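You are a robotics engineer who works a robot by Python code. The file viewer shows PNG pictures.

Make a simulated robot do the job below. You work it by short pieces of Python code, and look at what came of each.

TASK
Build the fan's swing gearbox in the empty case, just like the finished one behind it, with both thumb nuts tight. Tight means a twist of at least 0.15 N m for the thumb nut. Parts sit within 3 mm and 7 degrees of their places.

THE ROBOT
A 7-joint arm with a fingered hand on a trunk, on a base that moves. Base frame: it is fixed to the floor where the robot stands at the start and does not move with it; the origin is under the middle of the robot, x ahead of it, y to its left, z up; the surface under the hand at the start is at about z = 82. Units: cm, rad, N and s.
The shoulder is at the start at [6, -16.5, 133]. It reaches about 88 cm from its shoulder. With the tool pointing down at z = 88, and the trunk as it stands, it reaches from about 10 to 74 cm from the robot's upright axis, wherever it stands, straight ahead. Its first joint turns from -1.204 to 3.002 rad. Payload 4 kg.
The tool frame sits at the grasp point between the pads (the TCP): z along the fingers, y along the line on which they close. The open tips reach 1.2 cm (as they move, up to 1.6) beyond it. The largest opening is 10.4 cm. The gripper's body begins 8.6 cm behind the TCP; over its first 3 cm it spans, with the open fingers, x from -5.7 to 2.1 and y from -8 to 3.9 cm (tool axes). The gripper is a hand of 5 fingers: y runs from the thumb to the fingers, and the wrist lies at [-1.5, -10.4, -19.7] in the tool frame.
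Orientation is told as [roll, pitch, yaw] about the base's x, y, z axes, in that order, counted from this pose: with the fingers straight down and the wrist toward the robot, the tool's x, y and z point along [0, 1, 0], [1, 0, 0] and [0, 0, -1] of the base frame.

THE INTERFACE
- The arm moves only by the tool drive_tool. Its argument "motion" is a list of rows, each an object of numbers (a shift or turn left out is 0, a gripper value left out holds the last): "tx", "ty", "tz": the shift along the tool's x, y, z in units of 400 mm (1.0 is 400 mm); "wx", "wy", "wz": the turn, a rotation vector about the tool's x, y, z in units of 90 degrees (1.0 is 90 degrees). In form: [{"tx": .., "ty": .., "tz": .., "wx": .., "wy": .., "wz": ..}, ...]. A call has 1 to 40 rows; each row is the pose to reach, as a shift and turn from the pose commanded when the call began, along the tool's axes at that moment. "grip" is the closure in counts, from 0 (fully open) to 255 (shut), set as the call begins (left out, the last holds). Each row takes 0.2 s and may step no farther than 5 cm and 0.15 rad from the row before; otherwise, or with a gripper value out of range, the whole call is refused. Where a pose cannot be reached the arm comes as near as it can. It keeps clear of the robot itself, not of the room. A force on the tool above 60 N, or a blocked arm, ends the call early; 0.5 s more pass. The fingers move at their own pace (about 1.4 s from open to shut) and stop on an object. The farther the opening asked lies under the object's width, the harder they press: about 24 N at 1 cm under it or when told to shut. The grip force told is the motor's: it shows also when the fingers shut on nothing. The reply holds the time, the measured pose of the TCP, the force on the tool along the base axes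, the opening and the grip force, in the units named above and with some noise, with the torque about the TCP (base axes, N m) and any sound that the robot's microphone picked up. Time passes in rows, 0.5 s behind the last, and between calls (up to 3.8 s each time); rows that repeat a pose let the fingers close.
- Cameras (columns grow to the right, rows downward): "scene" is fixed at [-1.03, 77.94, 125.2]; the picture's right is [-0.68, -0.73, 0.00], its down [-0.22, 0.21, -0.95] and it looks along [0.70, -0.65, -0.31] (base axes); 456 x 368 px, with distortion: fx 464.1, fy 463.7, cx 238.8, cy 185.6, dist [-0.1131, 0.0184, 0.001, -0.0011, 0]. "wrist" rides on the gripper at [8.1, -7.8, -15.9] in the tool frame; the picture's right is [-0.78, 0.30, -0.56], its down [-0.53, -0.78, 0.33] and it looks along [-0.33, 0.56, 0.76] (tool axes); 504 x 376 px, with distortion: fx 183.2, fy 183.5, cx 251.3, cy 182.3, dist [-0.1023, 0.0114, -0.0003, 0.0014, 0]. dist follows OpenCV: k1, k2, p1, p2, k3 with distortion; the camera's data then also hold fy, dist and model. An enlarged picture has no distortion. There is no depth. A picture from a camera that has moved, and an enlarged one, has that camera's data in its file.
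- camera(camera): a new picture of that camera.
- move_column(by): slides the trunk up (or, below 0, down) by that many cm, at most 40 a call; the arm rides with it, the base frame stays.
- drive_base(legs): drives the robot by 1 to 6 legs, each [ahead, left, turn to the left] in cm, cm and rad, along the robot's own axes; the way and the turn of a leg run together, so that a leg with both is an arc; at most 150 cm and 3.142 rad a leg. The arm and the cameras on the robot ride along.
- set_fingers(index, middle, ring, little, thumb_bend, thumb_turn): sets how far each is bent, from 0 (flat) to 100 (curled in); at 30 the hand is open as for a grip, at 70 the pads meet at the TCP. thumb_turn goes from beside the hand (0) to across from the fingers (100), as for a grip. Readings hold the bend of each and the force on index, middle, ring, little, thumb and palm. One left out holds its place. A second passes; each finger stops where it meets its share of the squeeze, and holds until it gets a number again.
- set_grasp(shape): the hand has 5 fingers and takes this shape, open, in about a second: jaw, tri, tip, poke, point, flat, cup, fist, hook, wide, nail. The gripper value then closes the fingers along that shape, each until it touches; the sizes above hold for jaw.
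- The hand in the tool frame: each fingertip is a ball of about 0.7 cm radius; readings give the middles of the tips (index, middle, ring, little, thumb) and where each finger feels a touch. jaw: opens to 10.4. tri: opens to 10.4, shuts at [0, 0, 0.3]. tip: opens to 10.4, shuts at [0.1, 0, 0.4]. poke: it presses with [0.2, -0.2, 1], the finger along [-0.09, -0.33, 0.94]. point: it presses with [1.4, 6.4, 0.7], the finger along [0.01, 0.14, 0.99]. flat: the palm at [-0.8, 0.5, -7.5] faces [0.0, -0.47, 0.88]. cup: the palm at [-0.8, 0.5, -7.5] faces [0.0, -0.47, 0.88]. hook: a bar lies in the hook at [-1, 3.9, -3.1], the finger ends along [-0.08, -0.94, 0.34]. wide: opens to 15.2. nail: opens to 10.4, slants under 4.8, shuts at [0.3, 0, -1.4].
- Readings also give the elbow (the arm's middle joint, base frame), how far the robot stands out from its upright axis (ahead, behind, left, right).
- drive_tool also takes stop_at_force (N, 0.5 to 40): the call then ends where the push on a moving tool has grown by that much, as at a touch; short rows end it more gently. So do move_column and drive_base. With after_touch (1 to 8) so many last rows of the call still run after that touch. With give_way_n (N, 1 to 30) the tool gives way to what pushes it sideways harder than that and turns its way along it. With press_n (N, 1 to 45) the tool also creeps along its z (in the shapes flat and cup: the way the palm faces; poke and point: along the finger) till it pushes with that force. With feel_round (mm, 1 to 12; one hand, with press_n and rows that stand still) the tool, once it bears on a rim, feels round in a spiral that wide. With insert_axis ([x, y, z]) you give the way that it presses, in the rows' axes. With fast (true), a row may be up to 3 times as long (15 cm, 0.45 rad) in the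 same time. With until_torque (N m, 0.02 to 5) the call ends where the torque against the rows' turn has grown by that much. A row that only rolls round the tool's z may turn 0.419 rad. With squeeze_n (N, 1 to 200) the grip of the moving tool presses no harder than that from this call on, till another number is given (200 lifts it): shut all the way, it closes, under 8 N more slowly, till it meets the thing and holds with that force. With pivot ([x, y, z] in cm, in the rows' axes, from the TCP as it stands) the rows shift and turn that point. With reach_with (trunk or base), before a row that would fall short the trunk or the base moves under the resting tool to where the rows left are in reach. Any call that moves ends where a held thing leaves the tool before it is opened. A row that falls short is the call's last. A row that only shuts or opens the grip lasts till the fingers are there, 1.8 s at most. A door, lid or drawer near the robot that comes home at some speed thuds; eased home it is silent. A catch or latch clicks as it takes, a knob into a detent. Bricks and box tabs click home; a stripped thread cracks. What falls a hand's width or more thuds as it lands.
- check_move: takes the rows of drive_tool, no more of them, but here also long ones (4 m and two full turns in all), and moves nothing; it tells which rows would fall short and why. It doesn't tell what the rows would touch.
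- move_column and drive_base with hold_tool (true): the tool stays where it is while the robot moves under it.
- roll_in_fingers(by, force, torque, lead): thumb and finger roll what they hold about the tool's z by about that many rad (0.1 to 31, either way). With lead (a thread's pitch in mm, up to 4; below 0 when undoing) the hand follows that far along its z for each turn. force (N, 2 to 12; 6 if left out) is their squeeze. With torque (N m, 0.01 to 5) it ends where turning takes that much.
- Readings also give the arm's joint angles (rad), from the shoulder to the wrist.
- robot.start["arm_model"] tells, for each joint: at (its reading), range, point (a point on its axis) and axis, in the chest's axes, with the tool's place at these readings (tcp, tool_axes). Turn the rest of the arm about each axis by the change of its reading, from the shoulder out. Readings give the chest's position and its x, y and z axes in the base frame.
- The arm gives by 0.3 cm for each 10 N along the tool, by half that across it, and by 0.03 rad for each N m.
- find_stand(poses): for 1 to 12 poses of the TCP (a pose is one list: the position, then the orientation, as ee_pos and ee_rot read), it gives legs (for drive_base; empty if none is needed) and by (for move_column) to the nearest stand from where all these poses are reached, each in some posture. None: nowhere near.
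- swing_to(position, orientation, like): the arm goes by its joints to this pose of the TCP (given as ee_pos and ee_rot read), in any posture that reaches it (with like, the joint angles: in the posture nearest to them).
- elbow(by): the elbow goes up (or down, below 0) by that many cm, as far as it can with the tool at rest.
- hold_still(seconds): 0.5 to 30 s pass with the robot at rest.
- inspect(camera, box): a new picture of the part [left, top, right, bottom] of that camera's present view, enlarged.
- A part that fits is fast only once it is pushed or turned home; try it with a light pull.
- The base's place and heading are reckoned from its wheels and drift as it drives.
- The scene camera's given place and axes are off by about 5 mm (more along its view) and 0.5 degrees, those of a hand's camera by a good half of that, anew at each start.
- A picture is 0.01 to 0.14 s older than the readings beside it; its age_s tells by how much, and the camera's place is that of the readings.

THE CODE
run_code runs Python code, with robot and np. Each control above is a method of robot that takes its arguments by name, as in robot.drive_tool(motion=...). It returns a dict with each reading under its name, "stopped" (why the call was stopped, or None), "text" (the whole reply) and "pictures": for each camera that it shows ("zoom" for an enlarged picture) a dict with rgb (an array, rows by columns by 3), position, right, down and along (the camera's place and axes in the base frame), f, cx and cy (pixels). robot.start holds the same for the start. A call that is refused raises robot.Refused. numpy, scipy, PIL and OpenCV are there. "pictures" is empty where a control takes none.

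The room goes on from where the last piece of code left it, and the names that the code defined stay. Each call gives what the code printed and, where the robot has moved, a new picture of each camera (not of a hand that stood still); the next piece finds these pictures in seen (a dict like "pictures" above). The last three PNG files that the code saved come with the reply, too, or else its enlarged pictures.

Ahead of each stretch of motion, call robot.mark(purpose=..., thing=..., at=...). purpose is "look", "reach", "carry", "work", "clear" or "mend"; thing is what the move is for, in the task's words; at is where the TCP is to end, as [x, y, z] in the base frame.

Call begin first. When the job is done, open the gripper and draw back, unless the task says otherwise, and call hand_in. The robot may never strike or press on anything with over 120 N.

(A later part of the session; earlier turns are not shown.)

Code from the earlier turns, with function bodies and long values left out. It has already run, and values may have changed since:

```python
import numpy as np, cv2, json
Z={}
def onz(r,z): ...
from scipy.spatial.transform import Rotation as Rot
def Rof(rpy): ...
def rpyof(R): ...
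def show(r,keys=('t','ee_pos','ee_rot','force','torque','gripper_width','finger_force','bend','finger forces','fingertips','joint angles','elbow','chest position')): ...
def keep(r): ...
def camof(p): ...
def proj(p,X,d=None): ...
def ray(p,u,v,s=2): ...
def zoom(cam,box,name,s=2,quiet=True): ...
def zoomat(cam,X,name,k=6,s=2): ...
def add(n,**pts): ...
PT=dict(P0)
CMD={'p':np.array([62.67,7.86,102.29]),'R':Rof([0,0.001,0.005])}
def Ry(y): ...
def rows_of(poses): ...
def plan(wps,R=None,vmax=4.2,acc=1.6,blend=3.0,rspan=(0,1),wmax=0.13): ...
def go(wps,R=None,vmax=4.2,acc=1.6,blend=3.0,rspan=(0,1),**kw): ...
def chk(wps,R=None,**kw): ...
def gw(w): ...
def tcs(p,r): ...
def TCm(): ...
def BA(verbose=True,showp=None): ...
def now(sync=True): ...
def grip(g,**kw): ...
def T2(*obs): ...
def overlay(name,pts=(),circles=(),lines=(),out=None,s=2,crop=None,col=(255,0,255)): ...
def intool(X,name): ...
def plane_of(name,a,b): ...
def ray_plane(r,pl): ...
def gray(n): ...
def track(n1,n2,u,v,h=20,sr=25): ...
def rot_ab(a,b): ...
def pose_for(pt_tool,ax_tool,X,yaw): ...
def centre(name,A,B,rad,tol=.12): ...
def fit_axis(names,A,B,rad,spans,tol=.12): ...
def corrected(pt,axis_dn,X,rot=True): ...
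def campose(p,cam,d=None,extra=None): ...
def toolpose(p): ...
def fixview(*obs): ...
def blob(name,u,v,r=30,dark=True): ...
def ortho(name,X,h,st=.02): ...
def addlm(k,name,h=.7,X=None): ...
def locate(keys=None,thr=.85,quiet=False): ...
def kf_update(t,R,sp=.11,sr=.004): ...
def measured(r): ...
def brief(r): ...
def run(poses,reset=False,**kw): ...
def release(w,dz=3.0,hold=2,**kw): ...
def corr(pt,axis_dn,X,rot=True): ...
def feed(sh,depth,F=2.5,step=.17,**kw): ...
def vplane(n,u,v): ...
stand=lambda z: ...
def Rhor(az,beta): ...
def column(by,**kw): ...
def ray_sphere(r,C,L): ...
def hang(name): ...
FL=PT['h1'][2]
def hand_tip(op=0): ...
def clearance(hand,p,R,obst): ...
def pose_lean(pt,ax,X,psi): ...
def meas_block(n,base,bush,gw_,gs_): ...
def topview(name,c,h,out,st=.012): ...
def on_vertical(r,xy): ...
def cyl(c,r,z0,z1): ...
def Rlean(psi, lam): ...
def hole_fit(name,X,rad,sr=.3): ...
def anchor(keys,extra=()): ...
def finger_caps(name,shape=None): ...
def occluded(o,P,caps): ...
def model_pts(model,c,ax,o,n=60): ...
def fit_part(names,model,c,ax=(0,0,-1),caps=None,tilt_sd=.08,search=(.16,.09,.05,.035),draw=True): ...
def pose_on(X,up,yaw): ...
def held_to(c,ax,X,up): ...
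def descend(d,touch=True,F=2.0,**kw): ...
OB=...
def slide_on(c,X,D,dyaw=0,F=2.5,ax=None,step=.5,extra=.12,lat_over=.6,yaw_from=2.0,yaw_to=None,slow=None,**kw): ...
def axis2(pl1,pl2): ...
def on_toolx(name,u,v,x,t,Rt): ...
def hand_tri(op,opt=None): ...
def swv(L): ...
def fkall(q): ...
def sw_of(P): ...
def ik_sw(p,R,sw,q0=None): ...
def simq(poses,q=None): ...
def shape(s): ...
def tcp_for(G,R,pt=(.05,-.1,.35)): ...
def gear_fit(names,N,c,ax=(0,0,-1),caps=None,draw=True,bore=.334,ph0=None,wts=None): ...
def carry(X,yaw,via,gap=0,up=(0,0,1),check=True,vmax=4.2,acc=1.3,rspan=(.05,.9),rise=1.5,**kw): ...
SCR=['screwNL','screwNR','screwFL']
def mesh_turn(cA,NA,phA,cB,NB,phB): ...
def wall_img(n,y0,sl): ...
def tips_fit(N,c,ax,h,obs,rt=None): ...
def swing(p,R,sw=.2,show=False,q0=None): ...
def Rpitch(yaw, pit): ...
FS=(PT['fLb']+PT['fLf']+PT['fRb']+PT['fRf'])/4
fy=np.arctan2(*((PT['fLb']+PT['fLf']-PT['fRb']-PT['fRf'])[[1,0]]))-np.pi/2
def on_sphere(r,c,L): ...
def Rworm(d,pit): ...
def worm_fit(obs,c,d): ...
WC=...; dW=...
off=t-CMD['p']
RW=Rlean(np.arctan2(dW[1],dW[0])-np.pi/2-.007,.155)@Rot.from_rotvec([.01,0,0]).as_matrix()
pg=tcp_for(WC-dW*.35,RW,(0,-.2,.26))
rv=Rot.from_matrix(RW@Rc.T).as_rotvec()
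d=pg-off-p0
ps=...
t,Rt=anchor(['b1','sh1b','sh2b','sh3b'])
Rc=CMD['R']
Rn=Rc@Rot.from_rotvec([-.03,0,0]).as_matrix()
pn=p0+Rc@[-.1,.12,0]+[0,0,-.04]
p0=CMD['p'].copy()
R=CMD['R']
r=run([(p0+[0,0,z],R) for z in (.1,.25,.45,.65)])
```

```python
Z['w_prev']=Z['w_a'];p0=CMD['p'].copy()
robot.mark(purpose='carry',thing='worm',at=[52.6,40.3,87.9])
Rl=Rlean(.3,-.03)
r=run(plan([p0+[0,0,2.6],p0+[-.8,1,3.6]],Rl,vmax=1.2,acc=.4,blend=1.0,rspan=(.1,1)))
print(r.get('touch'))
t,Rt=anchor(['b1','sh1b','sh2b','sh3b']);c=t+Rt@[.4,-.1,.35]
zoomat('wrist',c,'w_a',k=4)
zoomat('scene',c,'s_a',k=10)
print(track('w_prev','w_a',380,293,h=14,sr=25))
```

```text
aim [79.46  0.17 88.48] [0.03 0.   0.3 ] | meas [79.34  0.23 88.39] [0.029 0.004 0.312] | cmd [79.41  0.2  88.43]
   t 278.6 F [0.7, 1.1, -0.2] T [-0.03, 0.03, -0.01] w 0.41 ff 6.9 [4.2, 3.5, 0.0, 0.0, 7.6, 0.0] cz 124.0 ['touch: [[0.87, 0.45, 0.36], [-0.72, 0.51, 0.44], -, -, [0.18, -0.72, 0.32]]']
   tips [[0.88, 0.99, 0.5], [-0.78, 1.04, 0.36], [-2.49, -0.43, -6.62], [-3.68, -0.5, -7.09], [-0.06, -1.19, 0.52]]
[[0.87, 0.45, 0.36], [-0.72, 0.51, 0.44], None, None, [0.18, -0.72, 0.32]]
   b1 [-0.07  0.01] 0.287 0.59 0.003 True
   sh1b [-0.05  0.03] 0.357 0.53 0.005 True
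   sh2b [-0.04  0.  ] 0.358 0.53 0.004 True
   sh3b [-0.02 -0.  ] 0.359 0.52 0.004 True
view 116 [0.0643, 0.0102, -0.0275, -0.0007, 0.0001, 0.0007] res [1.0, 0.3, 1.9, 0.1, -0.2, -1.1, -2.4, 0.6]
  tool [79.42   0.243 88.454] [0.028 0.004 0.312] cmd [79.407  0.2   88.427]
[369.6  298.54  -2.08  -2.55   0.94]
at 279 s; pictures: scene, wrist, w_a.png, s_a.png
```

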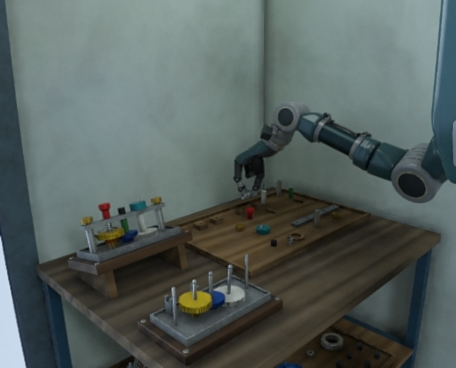

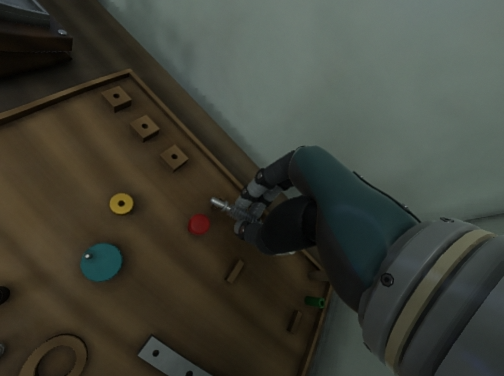

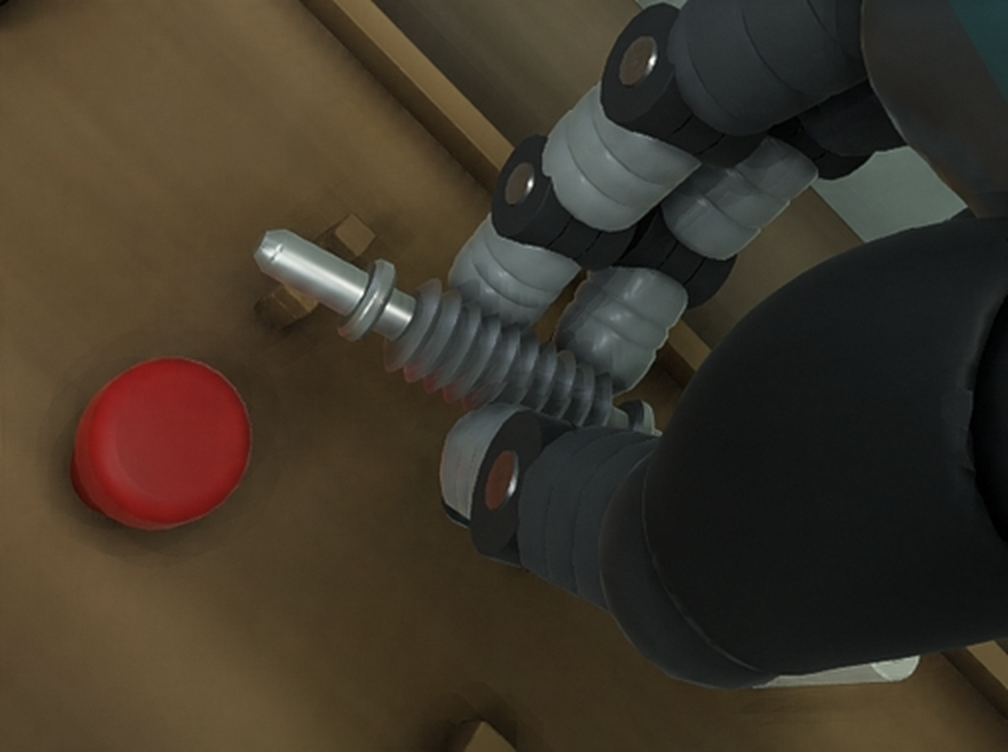

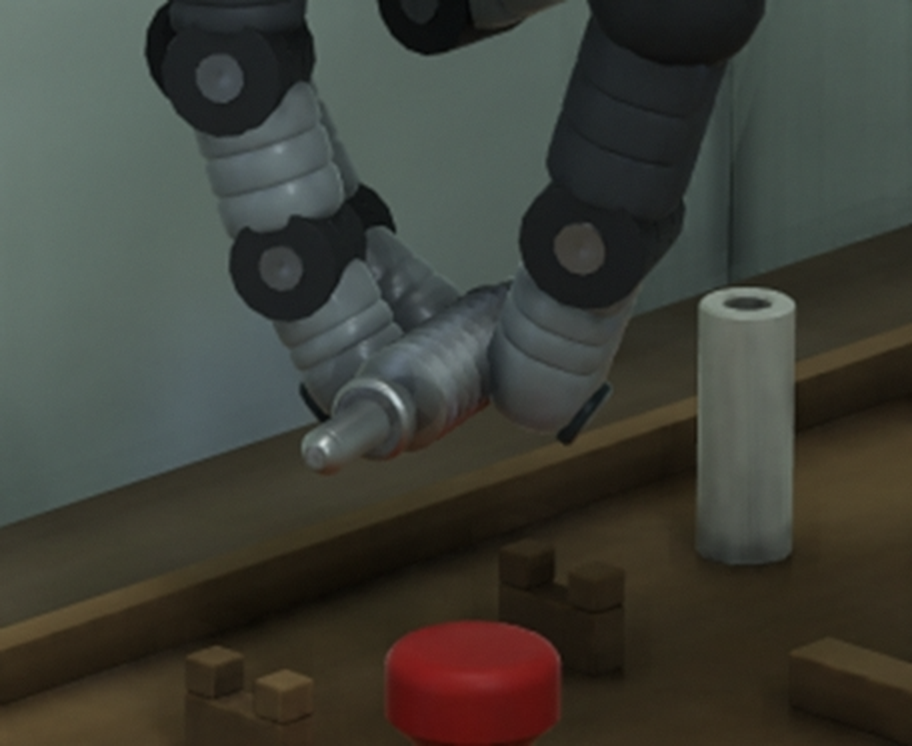

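```python
c,d=worm_fit([('w_a',3.58,261,250,2),('w_a',2.06,367,300,2),('w_a',-2.06,631,432,4),('s_a',3.58,317,452,2),('s_a',2.06,375,418,3),('s_a',-1.0,480,334,8)],c,Rt[:,0])
HW=dict(c=Rt.T@(c-t),d=Rt.T@d);print(HW)
dF=np.array([-np.sin(fy),np.cos(fy),0])
def worm_pose(X,pit):
    R=Rpitch(fy,pit);R=rot_ab(R@HW['d'],dF)@R;return np.array(X)-R@HW['c'],R
p,R=worm_pose(FS+[0,0,1.75],.48);print(p,rpyof(R))
ps=plan([[73,6,92],[58,26,93],[54.3,36,93],p+[.4,0,1.8],p],R,vmax=3.6,acc=1.1,blend=[4,5,3,1.5],rspan=(.1,.85))
qs=simq(ps[::2]+ps[-1:]);print(len(ps),qs[-1].round(2));print(robot.check_move(motion=rows_of(ps))['text'])
OB['yellow']=(PT['h1'],2.35,FL+2.85)
for pp,RR in ps[-9:]: print(pp.round(1),clearance(hand_tri(.3,.3),pp,RR,OB),[ (pp+RR@(HW['c']+s*HW['d'])).round(1).tolist() for s in (3.6,-3.6)])
```

```text
worm [79.178  0.694 88.144  0.354  0.035] res [0.2, -1.6, 0.2, 0.1, -0.5, -0.1, 1.5, 1.1, -0.1, -1.1, 0.2, 0.5]
{'c': array([ 0.494, -0.09 ,  0.324]), 'd': array([ 0.997, -0.042,  0.063])}
[52.757 40.013 88.963] [0.041 0.481 0.   ]
18 [ 0.55 -0.43 -0.76  1.35 -0.   -1.9   0.88]
every row is in reach
fingertips at the last pose, as now bent (base frame): [[53.2, 40.8, 88.1], [53.2, 39.1, 88.0], [55.1, 37.1, 94.8], [55.2, 35.9, 95.2], [51.2, 40.0, 89.1]]
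[61.2 21.8 92.8] (9, None) [[60.3, 25.8, 92.5], [61.5, 18.7, 92.5]]
[59.2 24.6 92.9] (8.3, 'thumb', 'sR') [[58.5, 28.7, 92.7], [59.5, 21.6, 92.6]]
[57.5 27.7 93. ] (5.77, 'thumb', 'sR') [[56.9, 31.8, 92.8], [57.7, 24.6, 92.7]]
[56.2 30.9 93. ] (4.73, 'thumb', 'sR') [[55.7, 35.0, 92.8], [56.3, 27.8, 92.8]]
[55.  34.1 93. ] (4.05, 'thumb', 'h3') [[54.6, 38.2, 92.7], [55.0, 31.0, 92.7]]
[53.9 37.3 92.2] (2.55, 'thumb', 'h2') [[53.5, 41.4, 92.0], [53.9, 34.2, 92.0]]
[53.3 39.5 90.9] (1.76, 'thumb', 'h1') [[52.9, 43.6, 90.7], [53.2, 36.4, 90.7]]
[52.9 40.  89.5] (0.71, 'middle', 'fRb') [[52.5, 44.1, 89.3], [52.8, 36.9, 89.3]]
[52.8 40.  89. ] (0.36, 'middle', 'fRb') [[52.4, 44.1, 88.7], [52.7, 36.9, 88.7]]
at 279 s; pictures: scene, wrist
```

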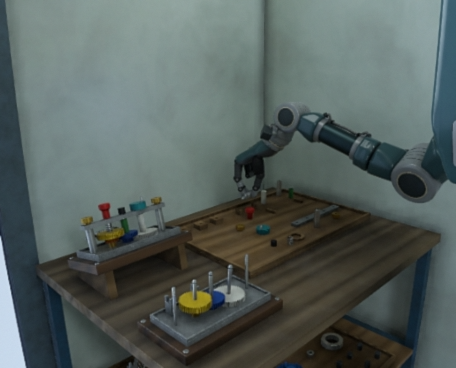

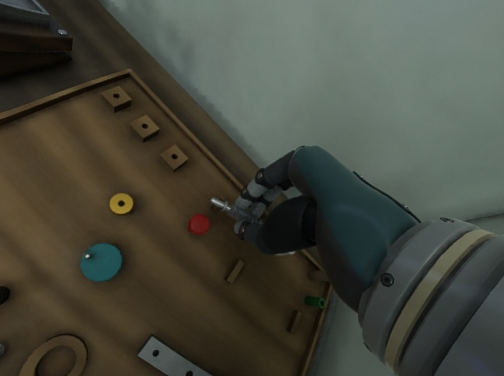

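```python
Z['w_prev']=Z['w_a']
ps=plan([[73,6,90.5],[58,25,91.3],[54.3,36,91.3],p+[.3,0,1.6],p],R,vmax=3.6,acc=1.1,blend=[4,5,3,1.3],rspan=(.1,.85))
r=run(ps);print(r.get('touch'),r['elbow'])
t,Rt=locate(SCR,thr=.75);c=t+Rt@HW['c']
zoomat('wrist',c,'w_a',k=4)
zoomat('scene',c+[0,0,-.5],'s_a',k=6)
print(track('w_prev','w_a',367,300,h=14,sr=25))
```

```text
aim [52.76 40.01 88.96] [0.041 0.481 0.   ] | meas [52.51 39.86 89.05] [0.042 0.479 0.008] | cmd [52.6  39.91 89.01]
   t 283.4 F [-0.8, 0.0, 0.0] T [-0.03, 0.0, -0.01] w 0.46 ff 6.8 [4.8, 3.2, 0.0, 0.0, 7.9, 0.1] cz 124.33 ['touch: [[1.06, 0.47, 0.46], [-0.8, 0.52, 0.36], -, -, [0.17, -0.61, 0.4]]']
   tips [[1.01, 0.98, 0.47], [-0.78, 1.04, 0.36], [-2.49, -0.43, -6.62], [-3.68, -0.5, -7.09], [0.09, -1.2, 0.3]]
[[1.06, 0.47, 0.46], [-0.8, 0.52, 0.36], None, None, [0.17, -0.61, 0.4]] [48.05, 6.18, 111.15]
  miss screwNR 0.51
  used ['screwNL', 'screwFL'] view 117 [-0.0505, -0.0457, -0.0369, -0.0011, 0.001, 0.0007] res [0.2, -0.1, -0.2, 0.3]
  tool [52.482 39.844 89.059] [0.04  0.478 0.009]
[366.22 294.28  -9.1    2.37   0.78]
at 283 s; pictures: scene, wrist, w_a.png, s_a.png
```

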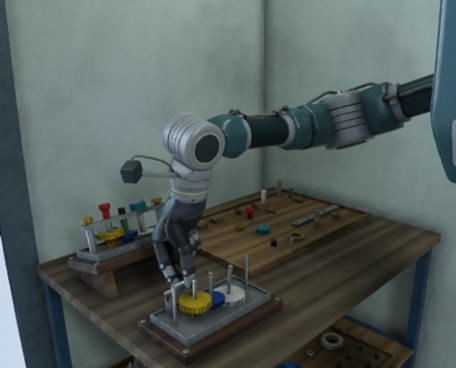

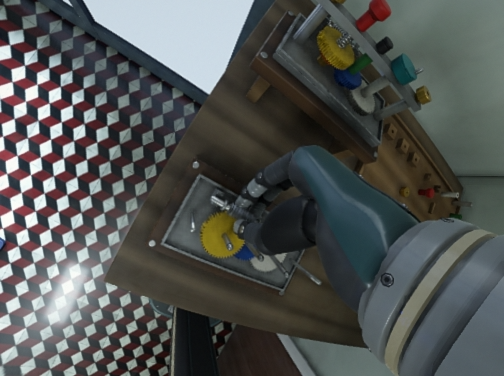

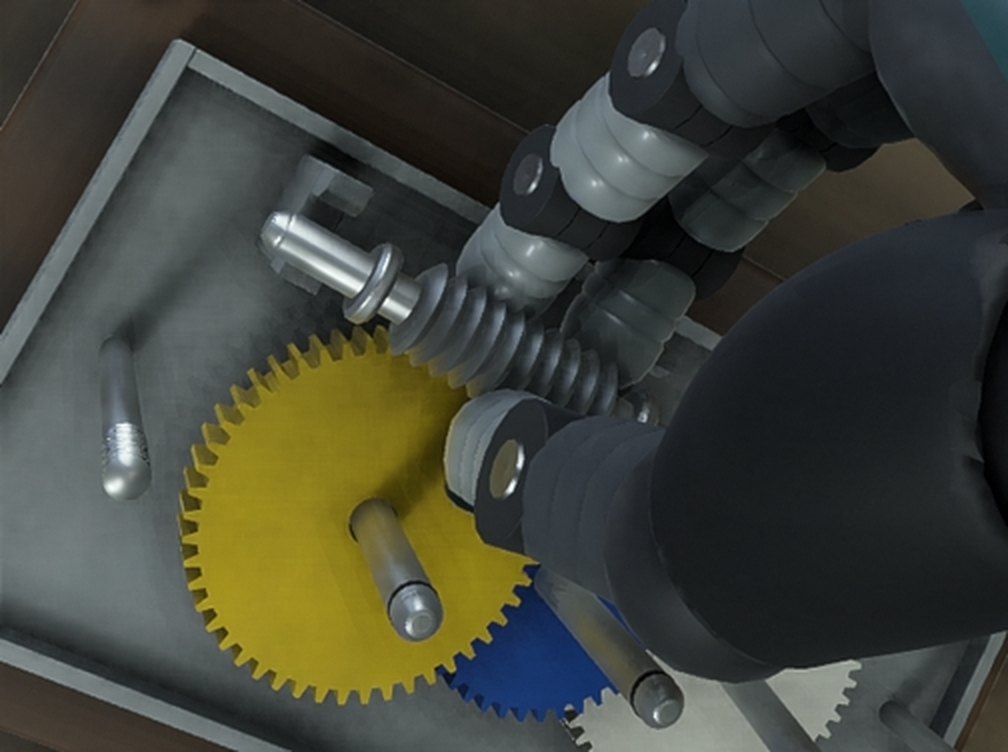

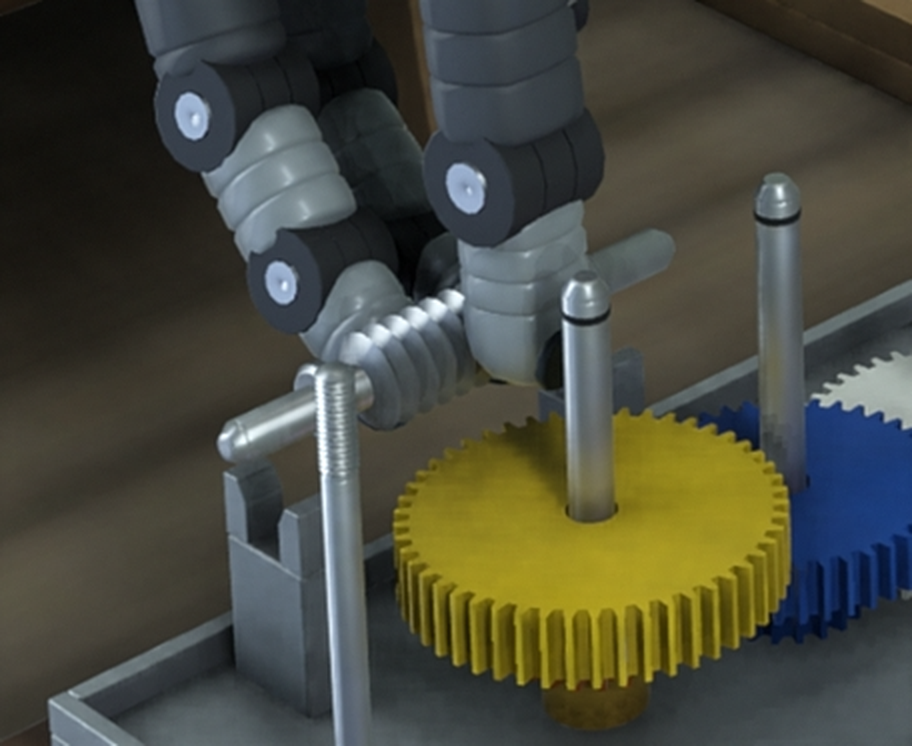

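```python
c,d=worm_fit([('w_a',3.58,268,232,2),('w_a',2.06,373,283,2),('w_a',-2.06,634,418,6),('s_a',3.58,227,444,2),('s_a',-3.58,670,246,3)],c,dF)
print(c-FS,d-dF,Rt.T@(c-t),Rt.T@d)
overlay('w_a',pts=[PT[k] for k in('fLb','fLf','fRb','fRf')]+[PT['studLb'],PT['h1']+[-.046,-.013,2.82]],lines=[(c+d*3.58,c-d*3.58)],out='o1.png')
overlay('s_a',pts=[PT[k] for k in('fLb','fLf','fRb','fRf')],lines=[(c+d*3.58,c-d*3.58),(FS+dF*3.58,FS-dF*3.58)],out='o2.png')
zoom('wrist',[290,0,430,105],'w_model')
```

```text
worm [52.238 40.4   88.704  0.024  0.011] res [0.3, -1.9, -0.5, 1.0, -1.0, 1.2, 1.6, -0.3, -1.6, 0.1]
[-0.299 -0.12   1.719] [ 0.023  0.001 -0.011] [ 0.541 -0.048  0.447] [ 0.998 -0.009  0.056]
at 283 s; pictures: o1.png, o2.png, w_model.png
```

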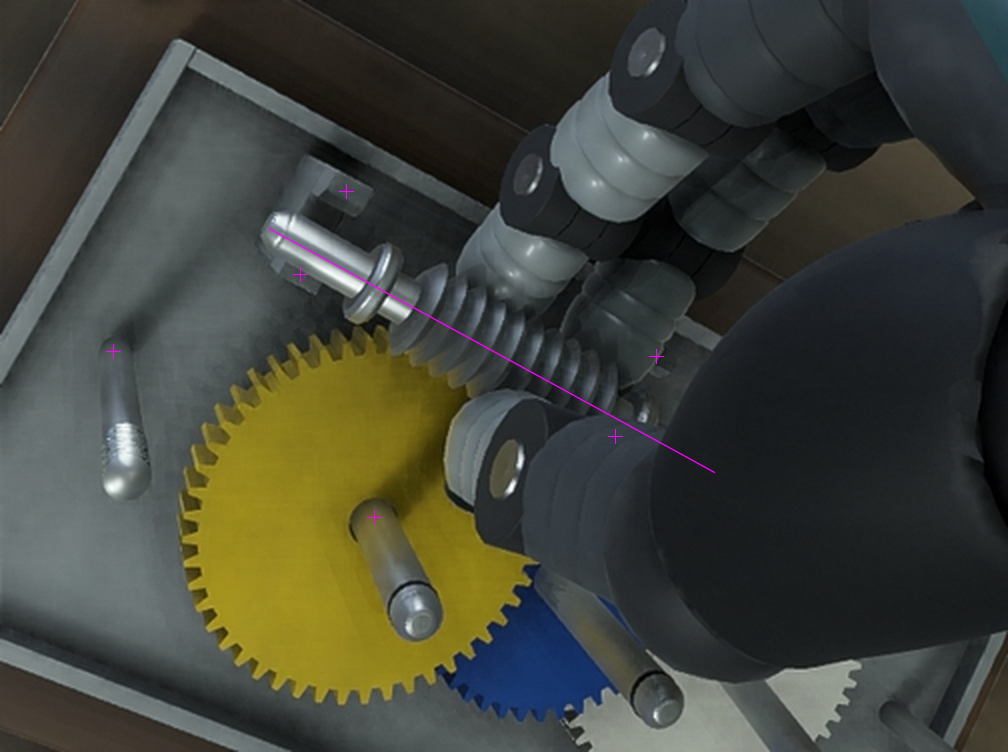

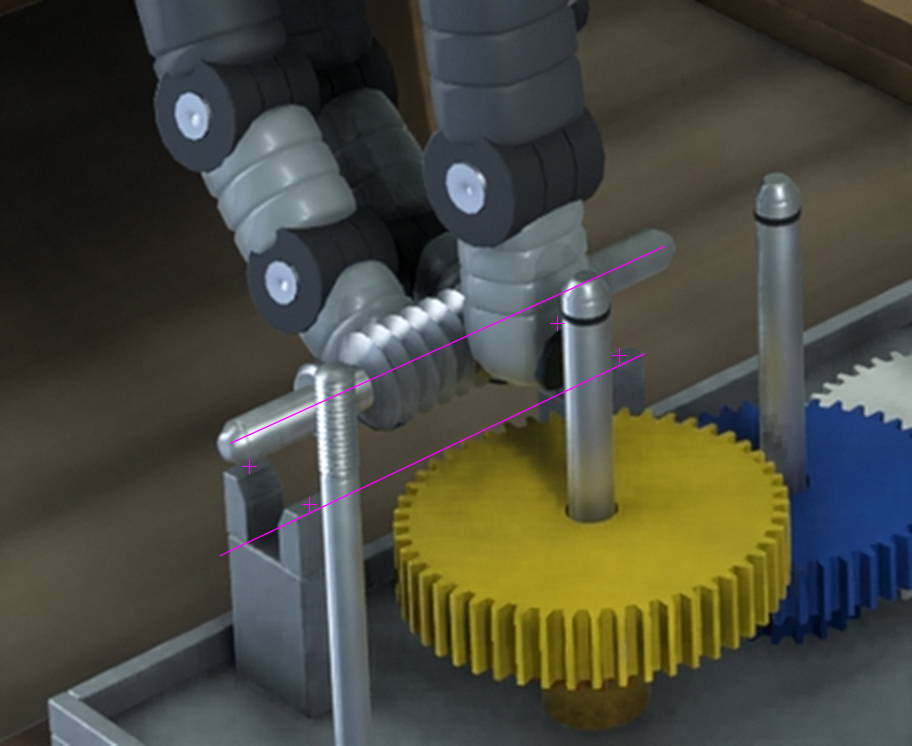

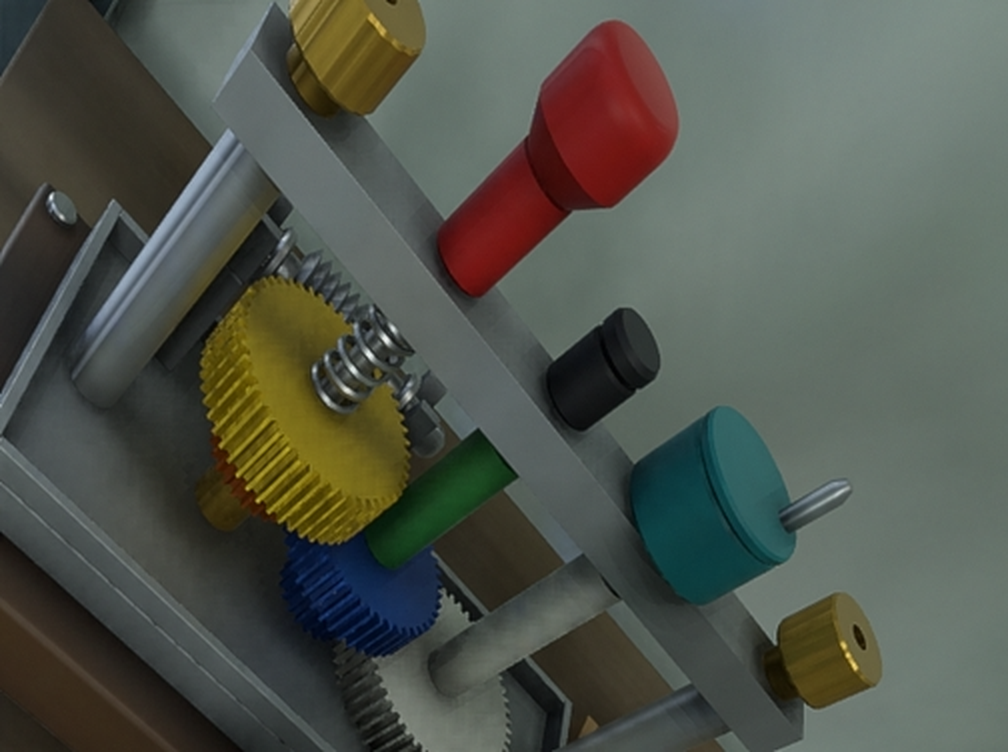

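```python
Z['w_prev']=Z['w_a'];HW=dict(c=Rt.T@(c-t),d=Rt.T@d)
rv=Rot.from_matrix(rot_ab(d,dF)).as_rotvec();p0,Rc=CMD['p'].copy(),CMD['R'].copy();mv=(FS+[0,0,1.15]-c)*[.85,.85,1];ps=[]
for f,g in ((.6,.1),(1,.4),(1,.8),(1,1)):
    Q=Rot.from_rotvec(rv*f).as_matrix();ps.append((c+mv*[f,f,g]+Q@(p0-c),Q@Rc))
r=run(ps,stop_at_force=2);print(r.get('touch'))
t,Rt=locate(SCR,thr=.75);c=t+Rt@HW['c'];print(c-FS)
zoomat('wrist',c,'w_a',k=4)
zoomat('scene',c+[0,0,0],'s_a',k=7)
```

```text
aim [52.86 40.02 88.44] [0.054 0.481 0.032] | meas [52.58 39.93 88.3 ] [0.049 0.486 0.031] | cmd [52.86 40.02 88.44]
   t 284.6 F [0.5, 0.1, 0.5] T [0.06, 0.03, -0.01] w 0.58 ff 7.2 [4.2, 3.2, 0.1, 0.0, 7.3, 0.0] cz 124.33 ['touch: [[0.97, 0.46, 0.41], [-0.79, 0.56, 0.4], -, -, [0.1, -0.71, 0.28]]']
   tips [[0.85, 1.01, 0.5], [-0.78, 1.04, 0.36], [-2.49, -0.43, -6.62], [-3.68, -0.5, -7.09], [0.09, -1.2, 0.3]]
[[0.97, 0.46, 0.41], [-0.79, 0.56, 0.4], None, None, [0.1, -0.71, 0.28]]
  miss screwNR 0.51
  used ['screwNL', 'screwFL'] view 118 [0.0587, -0.0356, -0.0436, -0.0008, -0.0018, 0.0014] res [0.4, -0.1, -0.3, -0.0]
  tool [52.674 39.925 88.349] [0.049 0.486 0.031]
[-0.12  -0.041  1.014]
at 285 s; pictures: scene, wrist, w_a.png, s_a.png
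```

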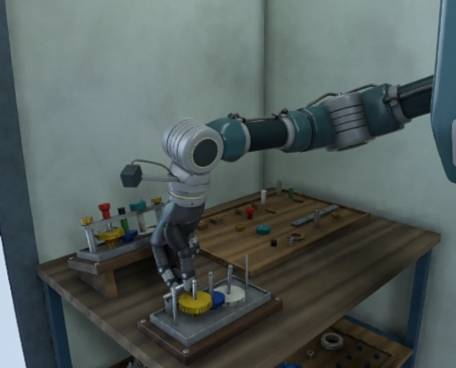

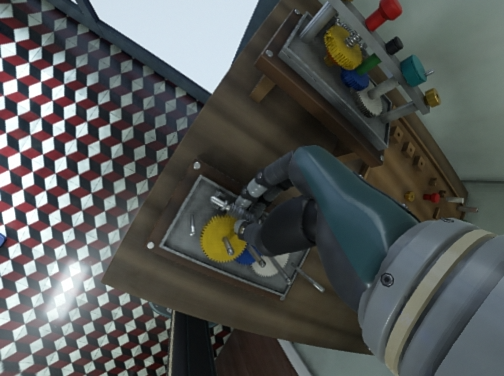

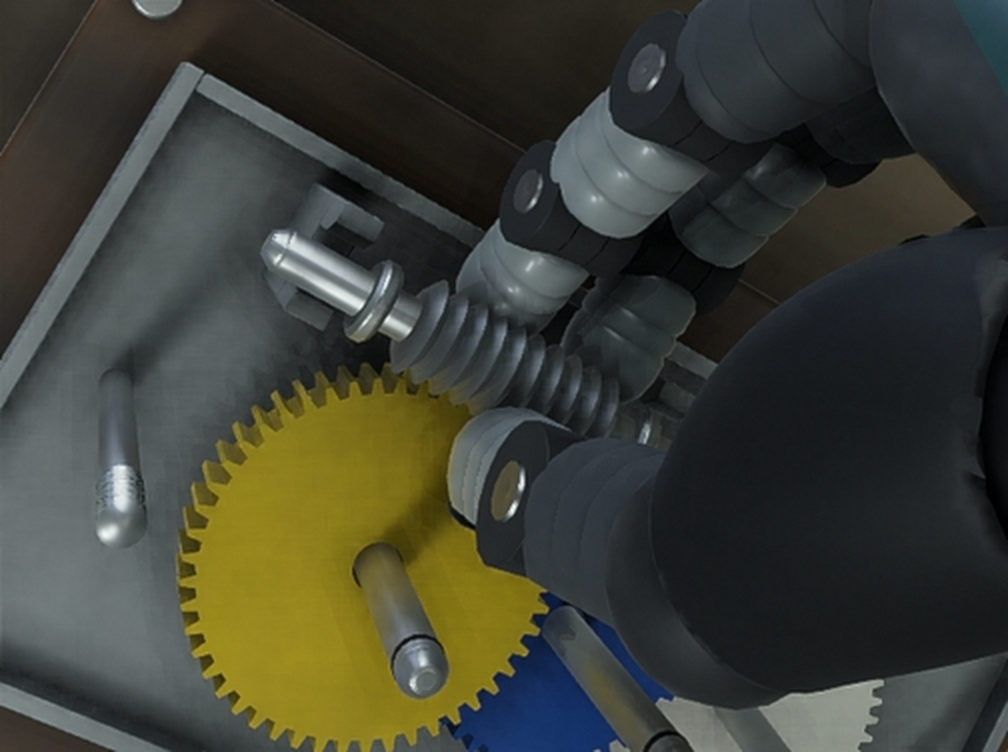

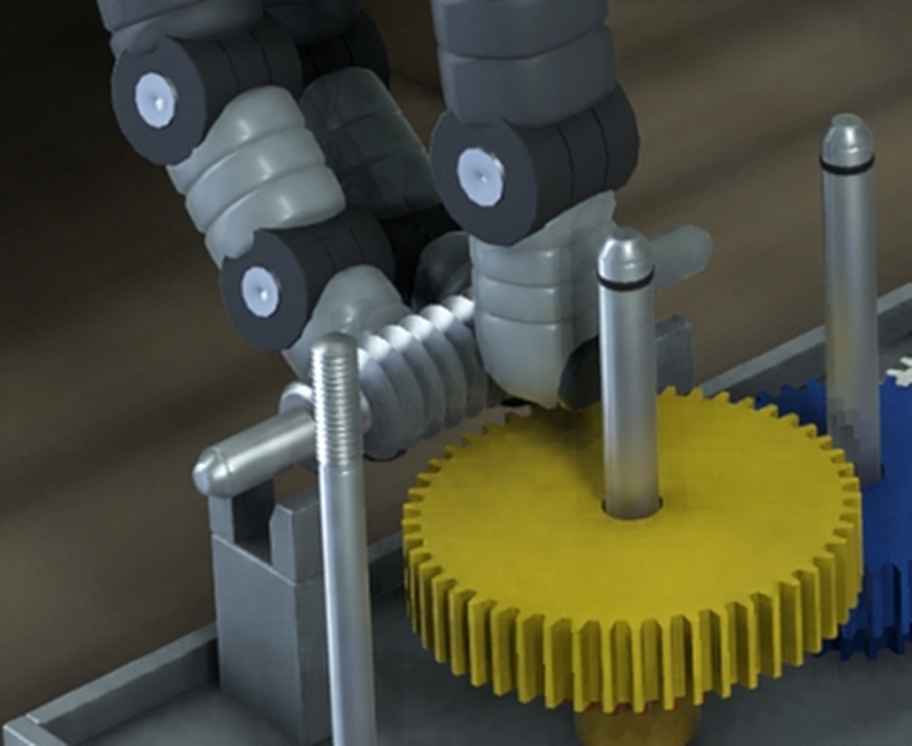

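```python
c,d=worm_fit([('w_a',3.6,269,250,2),('w_a',2.06,374,301,2),('w_a',-2.06,636,436,6),('s_a',3.6,202,475,2),('s_a',-3.6,706,245,3)],c,dF)
print(c-FS,d-dF,Rt.T@(c-t),Rt.T@d)
# fork corners in this very view
for k,(u,v) in dict(Lb_in=(384,222),Lb_in2=(372,241),Lf_in=(333,311),Lf_in2=(322,329)).items(): X=onz(ray(Z['w_a'],u,v),87.6);print(k,(X-FS)@dF,(X-FS)@np.cross(dF,[0,0,1]))
```

```text
worm [52.422 40.465 88.055  0.048 -0.004] res [-0.5, -2.3, -0.2, 0.7, -0.8, 0.8, 1.9, -0.4, -0.9, 0.0]
[-0.115 -0.055  1.07 ] [-0.    -0.     0.004] [ 0.529 -0.071  0.395] [ 0.998 -0.017  0.053]
Lb_in 2.3128911560428733 0.832617200643193
Lb_in2 2.3248500368997176 0.5411093290057755
Lf_in 2.308540131448698 -0.4908878576478472
Lf_in2 2.3155468977106373 -0.7598096684761906
at 285 s; pictures: none, as the robot has not moved
```

```python
p0=CMD['p'].copy();R=CMD['R'];sh=np.array([.14,.05,0])
r=run([(p0+sh*.8+[0,0,-.03],R),(p0+sh+[0,0,-.14],R)]+[(p0+sh+[0,0,-z],R) for z in (.26,.38,.5,.6)],stop_at_force=1.6);print(r.get('touch'))
t,Rt=locate(SCR,thr=.75);c=t+Rt@HW['c'];print(c-FS)
zoomat('wrist',c,'w_a',k=4)
zoomat('scene',c+[0,0,0.5],'s_a',k=7)
```

```text
aim [53.   40.07 87.84] [0.054 0.481 0.032] | meas [52.83 40.01 87.77] [0.049 0.486 0.031] | cmd [53.   40.07 87.77]
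   t 286.5 F [-0.1, -0.3, 0.0] T [0.0, 0.01, 0.02] w 0.59 ff 6.9 [4.2, 3.1, 0.0, 0.0, 8.6, 0.0] cz 124.33 ['touch: [[1.0, 0.55, 0.36], [-0.79, 0.59, 0.46], -, -, [0.13, -0.77, 0.5]]', "stopped in row 6: the force on the tool changed by as much as was asked; the commanded pose now lies on the row's line, as far along as the tool got"]
   tips [[0.85, 1.01, 0.5], [-0.78, 1.04, 0.36], [-2.49, -0.43, -6.62], [-3.68, -0.5, -7.09], [0.09, -1.2, 0.3]]
[[1.0, 0.55, 0.36], [-0.79, 0.59, 0.46], None, None, [0.13, -0.77, 0.5]]
  miss screwNR 0.52
  used ['screwNL', 'screwFL'] view 119 [-0.0113, -0.0491, 0.0031, -0.0012, 0.0003, 0.0003] res [0.1, 0.1, 0.0, 0.0]
  tool [52.798 39.922 87.824] [0.048 0.487 0.03 ]
[ 0.005 -0.044  0.49 ]
at 286 s; pictures: scene, wrist, w_a.png, s_a.png
```

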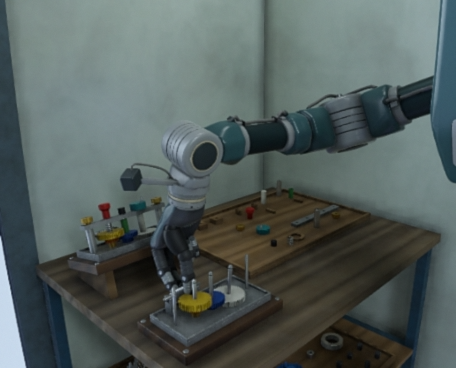

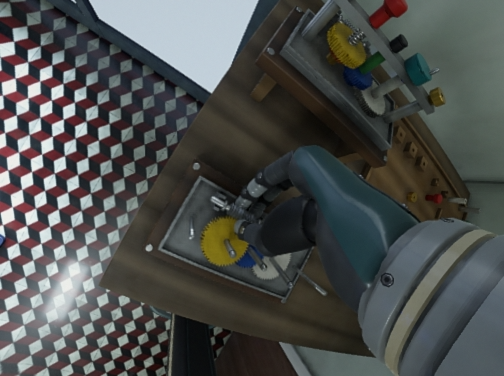

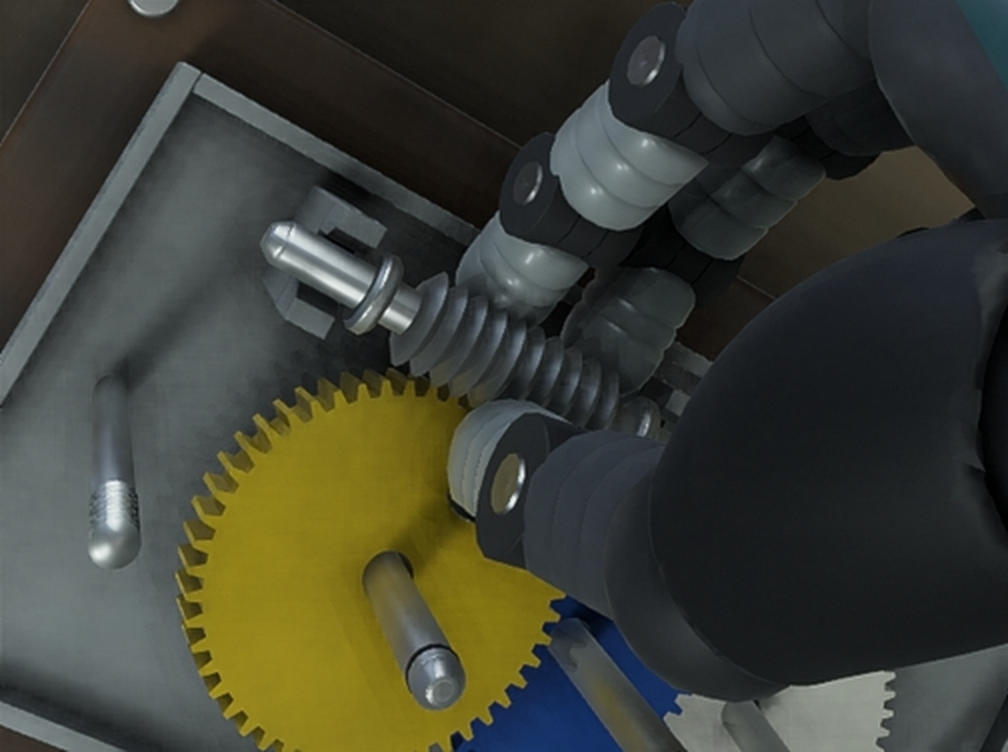

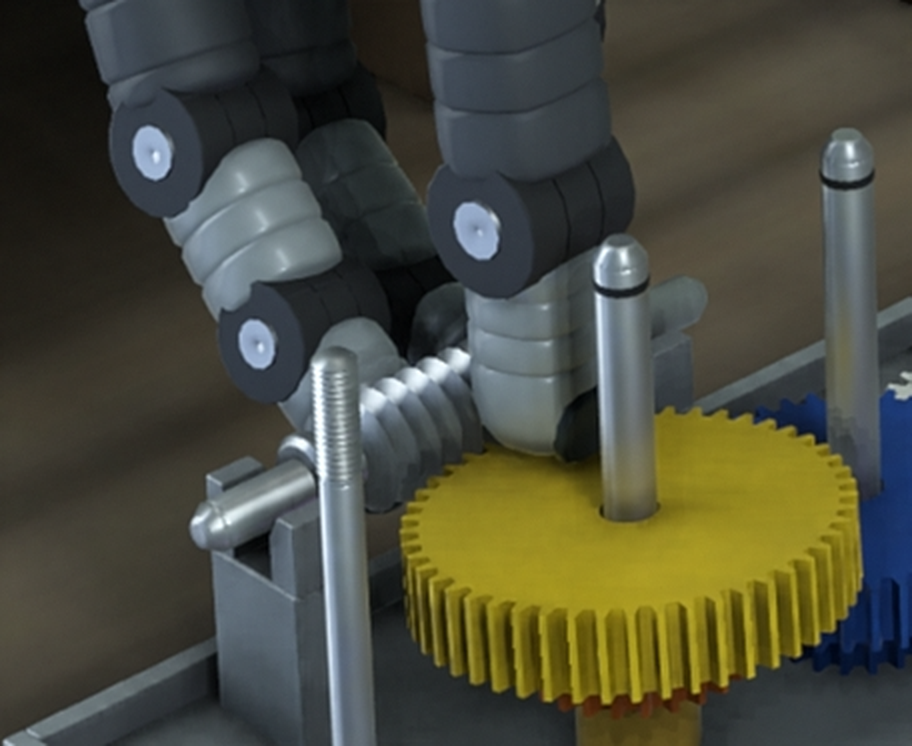

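```python
robot.mark(purpose='clear',thing='worm',at=[54,40,93.5])
p0=CMD['p'].copy();R=CMD['R']
ps=[(p0+[0,0,.03],R),(p0+[0,0,.08],R)]+[(p0+[x,0,z],R) for x,z in ((.1,.5),(.35,1.5),(.7,3),(1.0,4.5),(1.2,5.4))]
r=run(ps,grip=gw(2.0),squeeze_n=20)
t,Rt=locate(SCR,thr=.75)
zoomat('wrist',FS+[-1,0,0],'w_a',k=4.5)
zoomat('scene',FS+[-1.5,-1,1],'s_a',k=6)
```

```text
aim [54.2  40.07 93.17] [0.054 0.481 0.032] | meas [54.09 39.99 93.31] [0.048 0.486 0.031] | cmd [54.16 40.04 93.24]
   t 289.1 F [0.2, 0.0, -0.1] T [0.02, 0.0, -0.06] w 1.8 ff 0.1 [0.0, 0.0, 0.0, 0.0, 0.0, 0.0] cz 124.36 []
   tips [[0.9, 1.76, 0.48], [-0.79, 1.69, 0.39], [-2.46, -0.67, -5.67], [-3.67, -0.75, -6.2], [-0.04, -1.77, 0.36]]
  miss screwNR 0.56
  used ['screwNL', 'screwFL'] view 120 [0.0324, -0.0044, 0.0198, -0.0001, -0.0007, -0.0012] res [-0.4, -0.0, 0.4, -0.1]
  tool [54.09  39.969 93.393] [0.047 0.486 0.03 ]
at 289 s; pictures: scene, wrist, w_a.png, s_a.png
```

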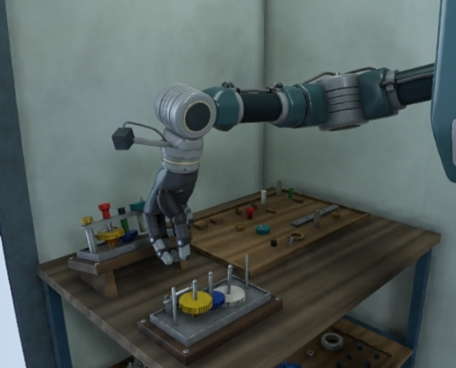

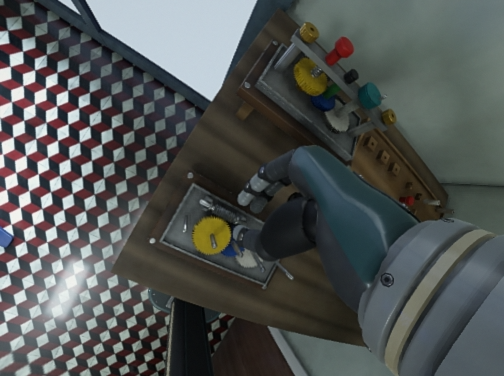

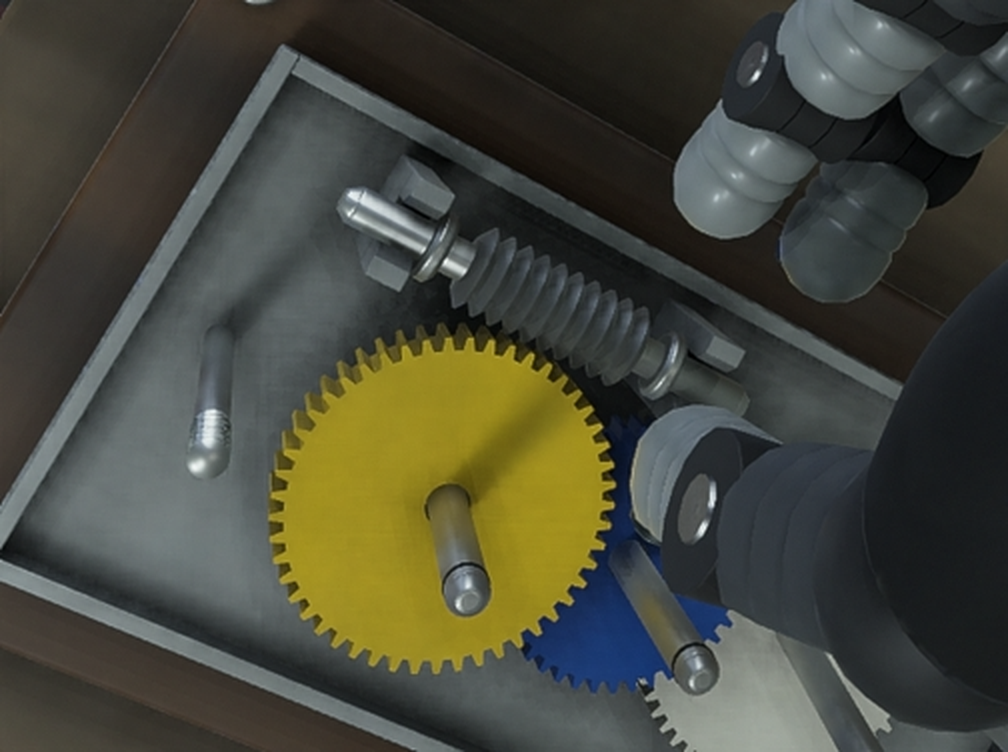

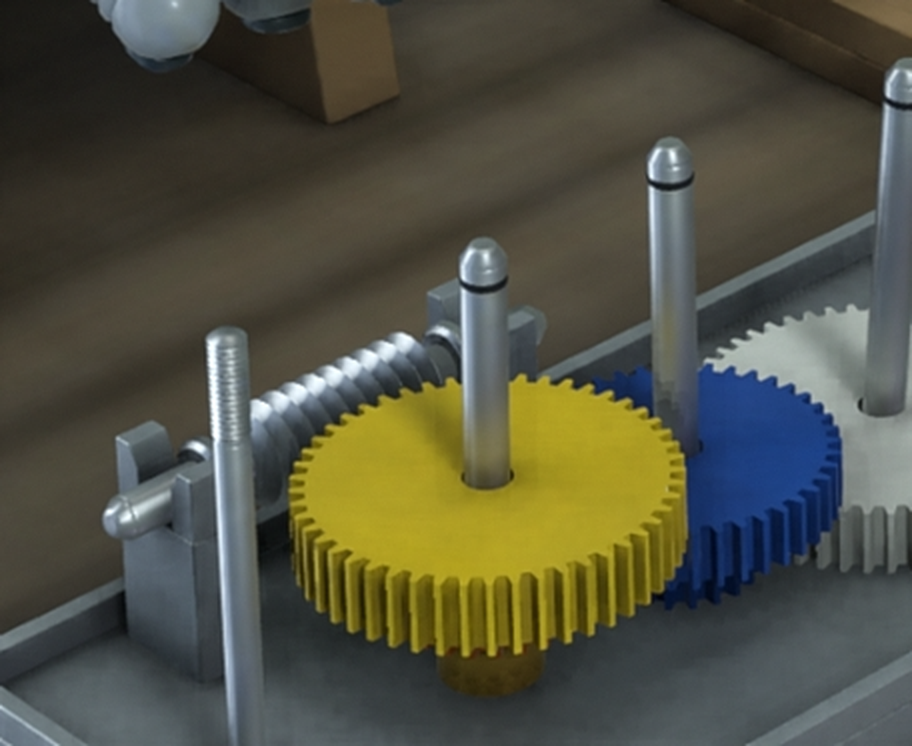

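```python
c,d=worm_fit([('w_a',3.6,342,203,2),('w_a',2.06,437,249,2),('w_a',-2.06,661,366,2),('w_a',-3.6,748,407,3),('s_a',3.6,114,518,2),('s_a',-3.6,542,322,4)],FS,dF);print(c-FS,d-dF)
print('yellow',T2(('w_a',447,507),('s_a',488,479))[0]-PT['h1'])
print('h1 top',T2(('w_a',468,599),('s_a',483,243))[0]-PT['h1'],'h2 top',T2(('w_a',701,678),('s_a',669,143))[0]-PT['h2'],'stud',T2(('w_a',205,463),('s_a',226,333))[0]-PT['studLb'])
zoomat('scene',PT['spring']-[0,0,.8],'s_b',k=20)
```

```text
worm [52.501 40.496 86.999  0.054 -0.016] res [0.7, -0.4, -0.9, 0.1, 1.1, -0.0, -1.9, -0.2, 0.5, -0.0, -0.3, -0.4]
[-0.036 -0.024  0.014] [-0.007 -0.     0.016]
yellow [-0.181  0.002  2.869]
h1 top [-0.3    0.068  6.316] h2 top [ 0.007 -0.043  6.31 ] stud [-0.039  0.007  6.512]
at 289 s; pictures: s_b.png
```

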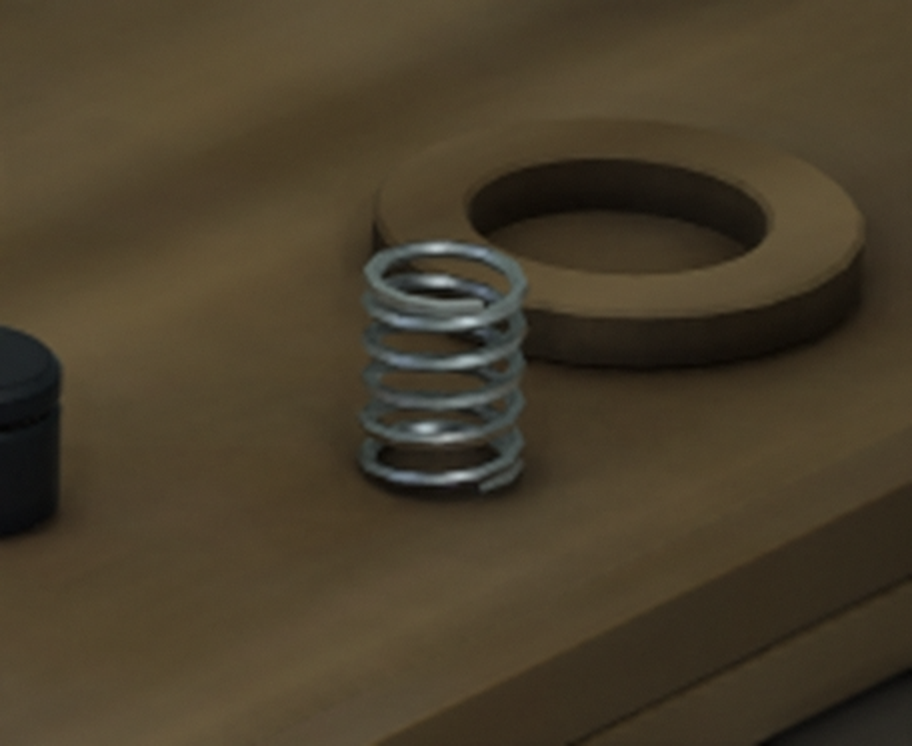

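```python
RS=Ry(.45);pS=np.r_[PT['spring'][:2],87.6]
swing(pS,RS,.2,show=True)
```

```text
[ 1.262 -0.133 -1.48   1.365  1.087 -1.574  1.468] [ 0.14  0.16 -0.15  2.05  0.33 -1.52 -0.16]
   [53.8 40.2 93.4] [0.05 0.48 0.03] el [ 49.    6.1 114.4] wr [ 53.8  37.8 115.7] cam [ 54.3  47.6 111.4]
   [52.3 41.2 94.4] [0.21 0.49 0.28] el [ 47.7   4.8 110.2] wr [ 53.5  35.8 116.1] cam [ 52.2  46.  113.3]
   [52.4 40.9 95.5] [0.34 0.42 0.46] el [ 45.7   3.5 106.2] wr [ 53.9  32.8 116.3] cam [ 51.4  43.  114.9]
   [53.7 39.2 96.2] [0.42 0.31 0.56] el [ 43.2   2.  102.6] wr [ 54.7  28.8 116. ] cam [ 51.5  38.9 115.5]
   [55.8 35.8 95.9] [0.43 0.19 0.59] el [40.1  0.6 99.3] wr [ 55.4  24.  114.9] cam [ 51.9  34.1 114.9]
   [58.1 30.9 94.7] [0.39 0.09 0.58] el [36.6 -0.9 96.4] wr [ 55.7  18.6 113.3] cam [ 52.2  28.7 113.2]
   [59.9 24.2 92.7] [0.31 0.02 0.54] el [32.6 -2.5 94.1] wr [ 55.1  12.7 111.2] cam [ 52.   22.9 110.4]
   [60.6 16.1 90.1] [ 0.17 -0.01  0.49] el [28.4 -4.1 92.4] wr [ 53.5   6.8 109.1] cam [ 51.  17. 107.]
   [59.6  6.8 87.6] [0.   0.   0.45] el [23.9 -5.6 91.4] wr [ 50.9   1.  107.3] cam [ 49.1  10.8 103.5]
at 289 s; pictures: none, as the robot has not moved
```

```python
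robot.mark(purpose='reach',thing='spring',at=[59.6,6.85,84.3])
r=swing(pS,RS,.3)
r=shape('tip')
t,Rt=anchor(['b1','b2','sh1b','sh2b','sh3b'])
zoomat('wrist',PT['spring']-[0,0,.8],'w_a',k=6)
zoomat('scene',PT['spring']-[0,0,.3],'s_a',k=10)
```

```text
swing meas [59.58  6.87 87.55] [ 0.004 -0.001  0.452] elbow [24.21, -8.69, 91.96] None
   t 292.4 F [0.1, 0.8, -0.4] T [0.0, -0.01, -0.01] w 1.8 ff 0.0 [0.1, 0.1, 0.0, 0.0, 0.0, 0.0] cz 124.35 []
   tips [[0.9, 1.76, 0.48], [-0.79, 1.69, 0.39], [-2.46, -0.67, -5.67], [-3.67, -0.75, -6.2], [-0.04, -1.77, 0.36]]
   t 293.3 F [-0.5, -0.8, 0.6] T [0.04, 0.01, 0.01] w 9.42 ff 0.1 [0.0, 0.0, 0.1, 0.0, 0.0, 0.1] cz 124.35 []
   tips [[0.2, 5.73, 0.36], [-0.92, -0.35, -4.51], [-2.46, -0.67, -5.67], [-3.67, -0.75, -6.2], [0.02, -5.84, 0.19]]
   b1 [-0.34  0.09] 0.301 0.22 0.042 False
   b2 [-0.15  0.01] 0.352 0.58 0.005 True
   sh1b [-0.19 -0.09] 0.351 0.52 0.009 True
   sh2b [-0.16 -0.07] 0.352 0.53 0.007 True
   sh3b [-0.15 -0.07] 0.352 0.54 0.01 True
view 122 [0.0596, 0.0164, 0.0327, 0.0001, -0.0009, 0.0014] res [0.4, -0.1, 0.9, -0.3, -0.1, 0.3, -1.1, -0.1]
  tool [59.637  6.871 87.602] [ 0.004 -0.     0.452] cmd [59.62  6.85 87.6 ]
at 296 s; pictures: scene, wrist, w_a.png, s_a.png
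```

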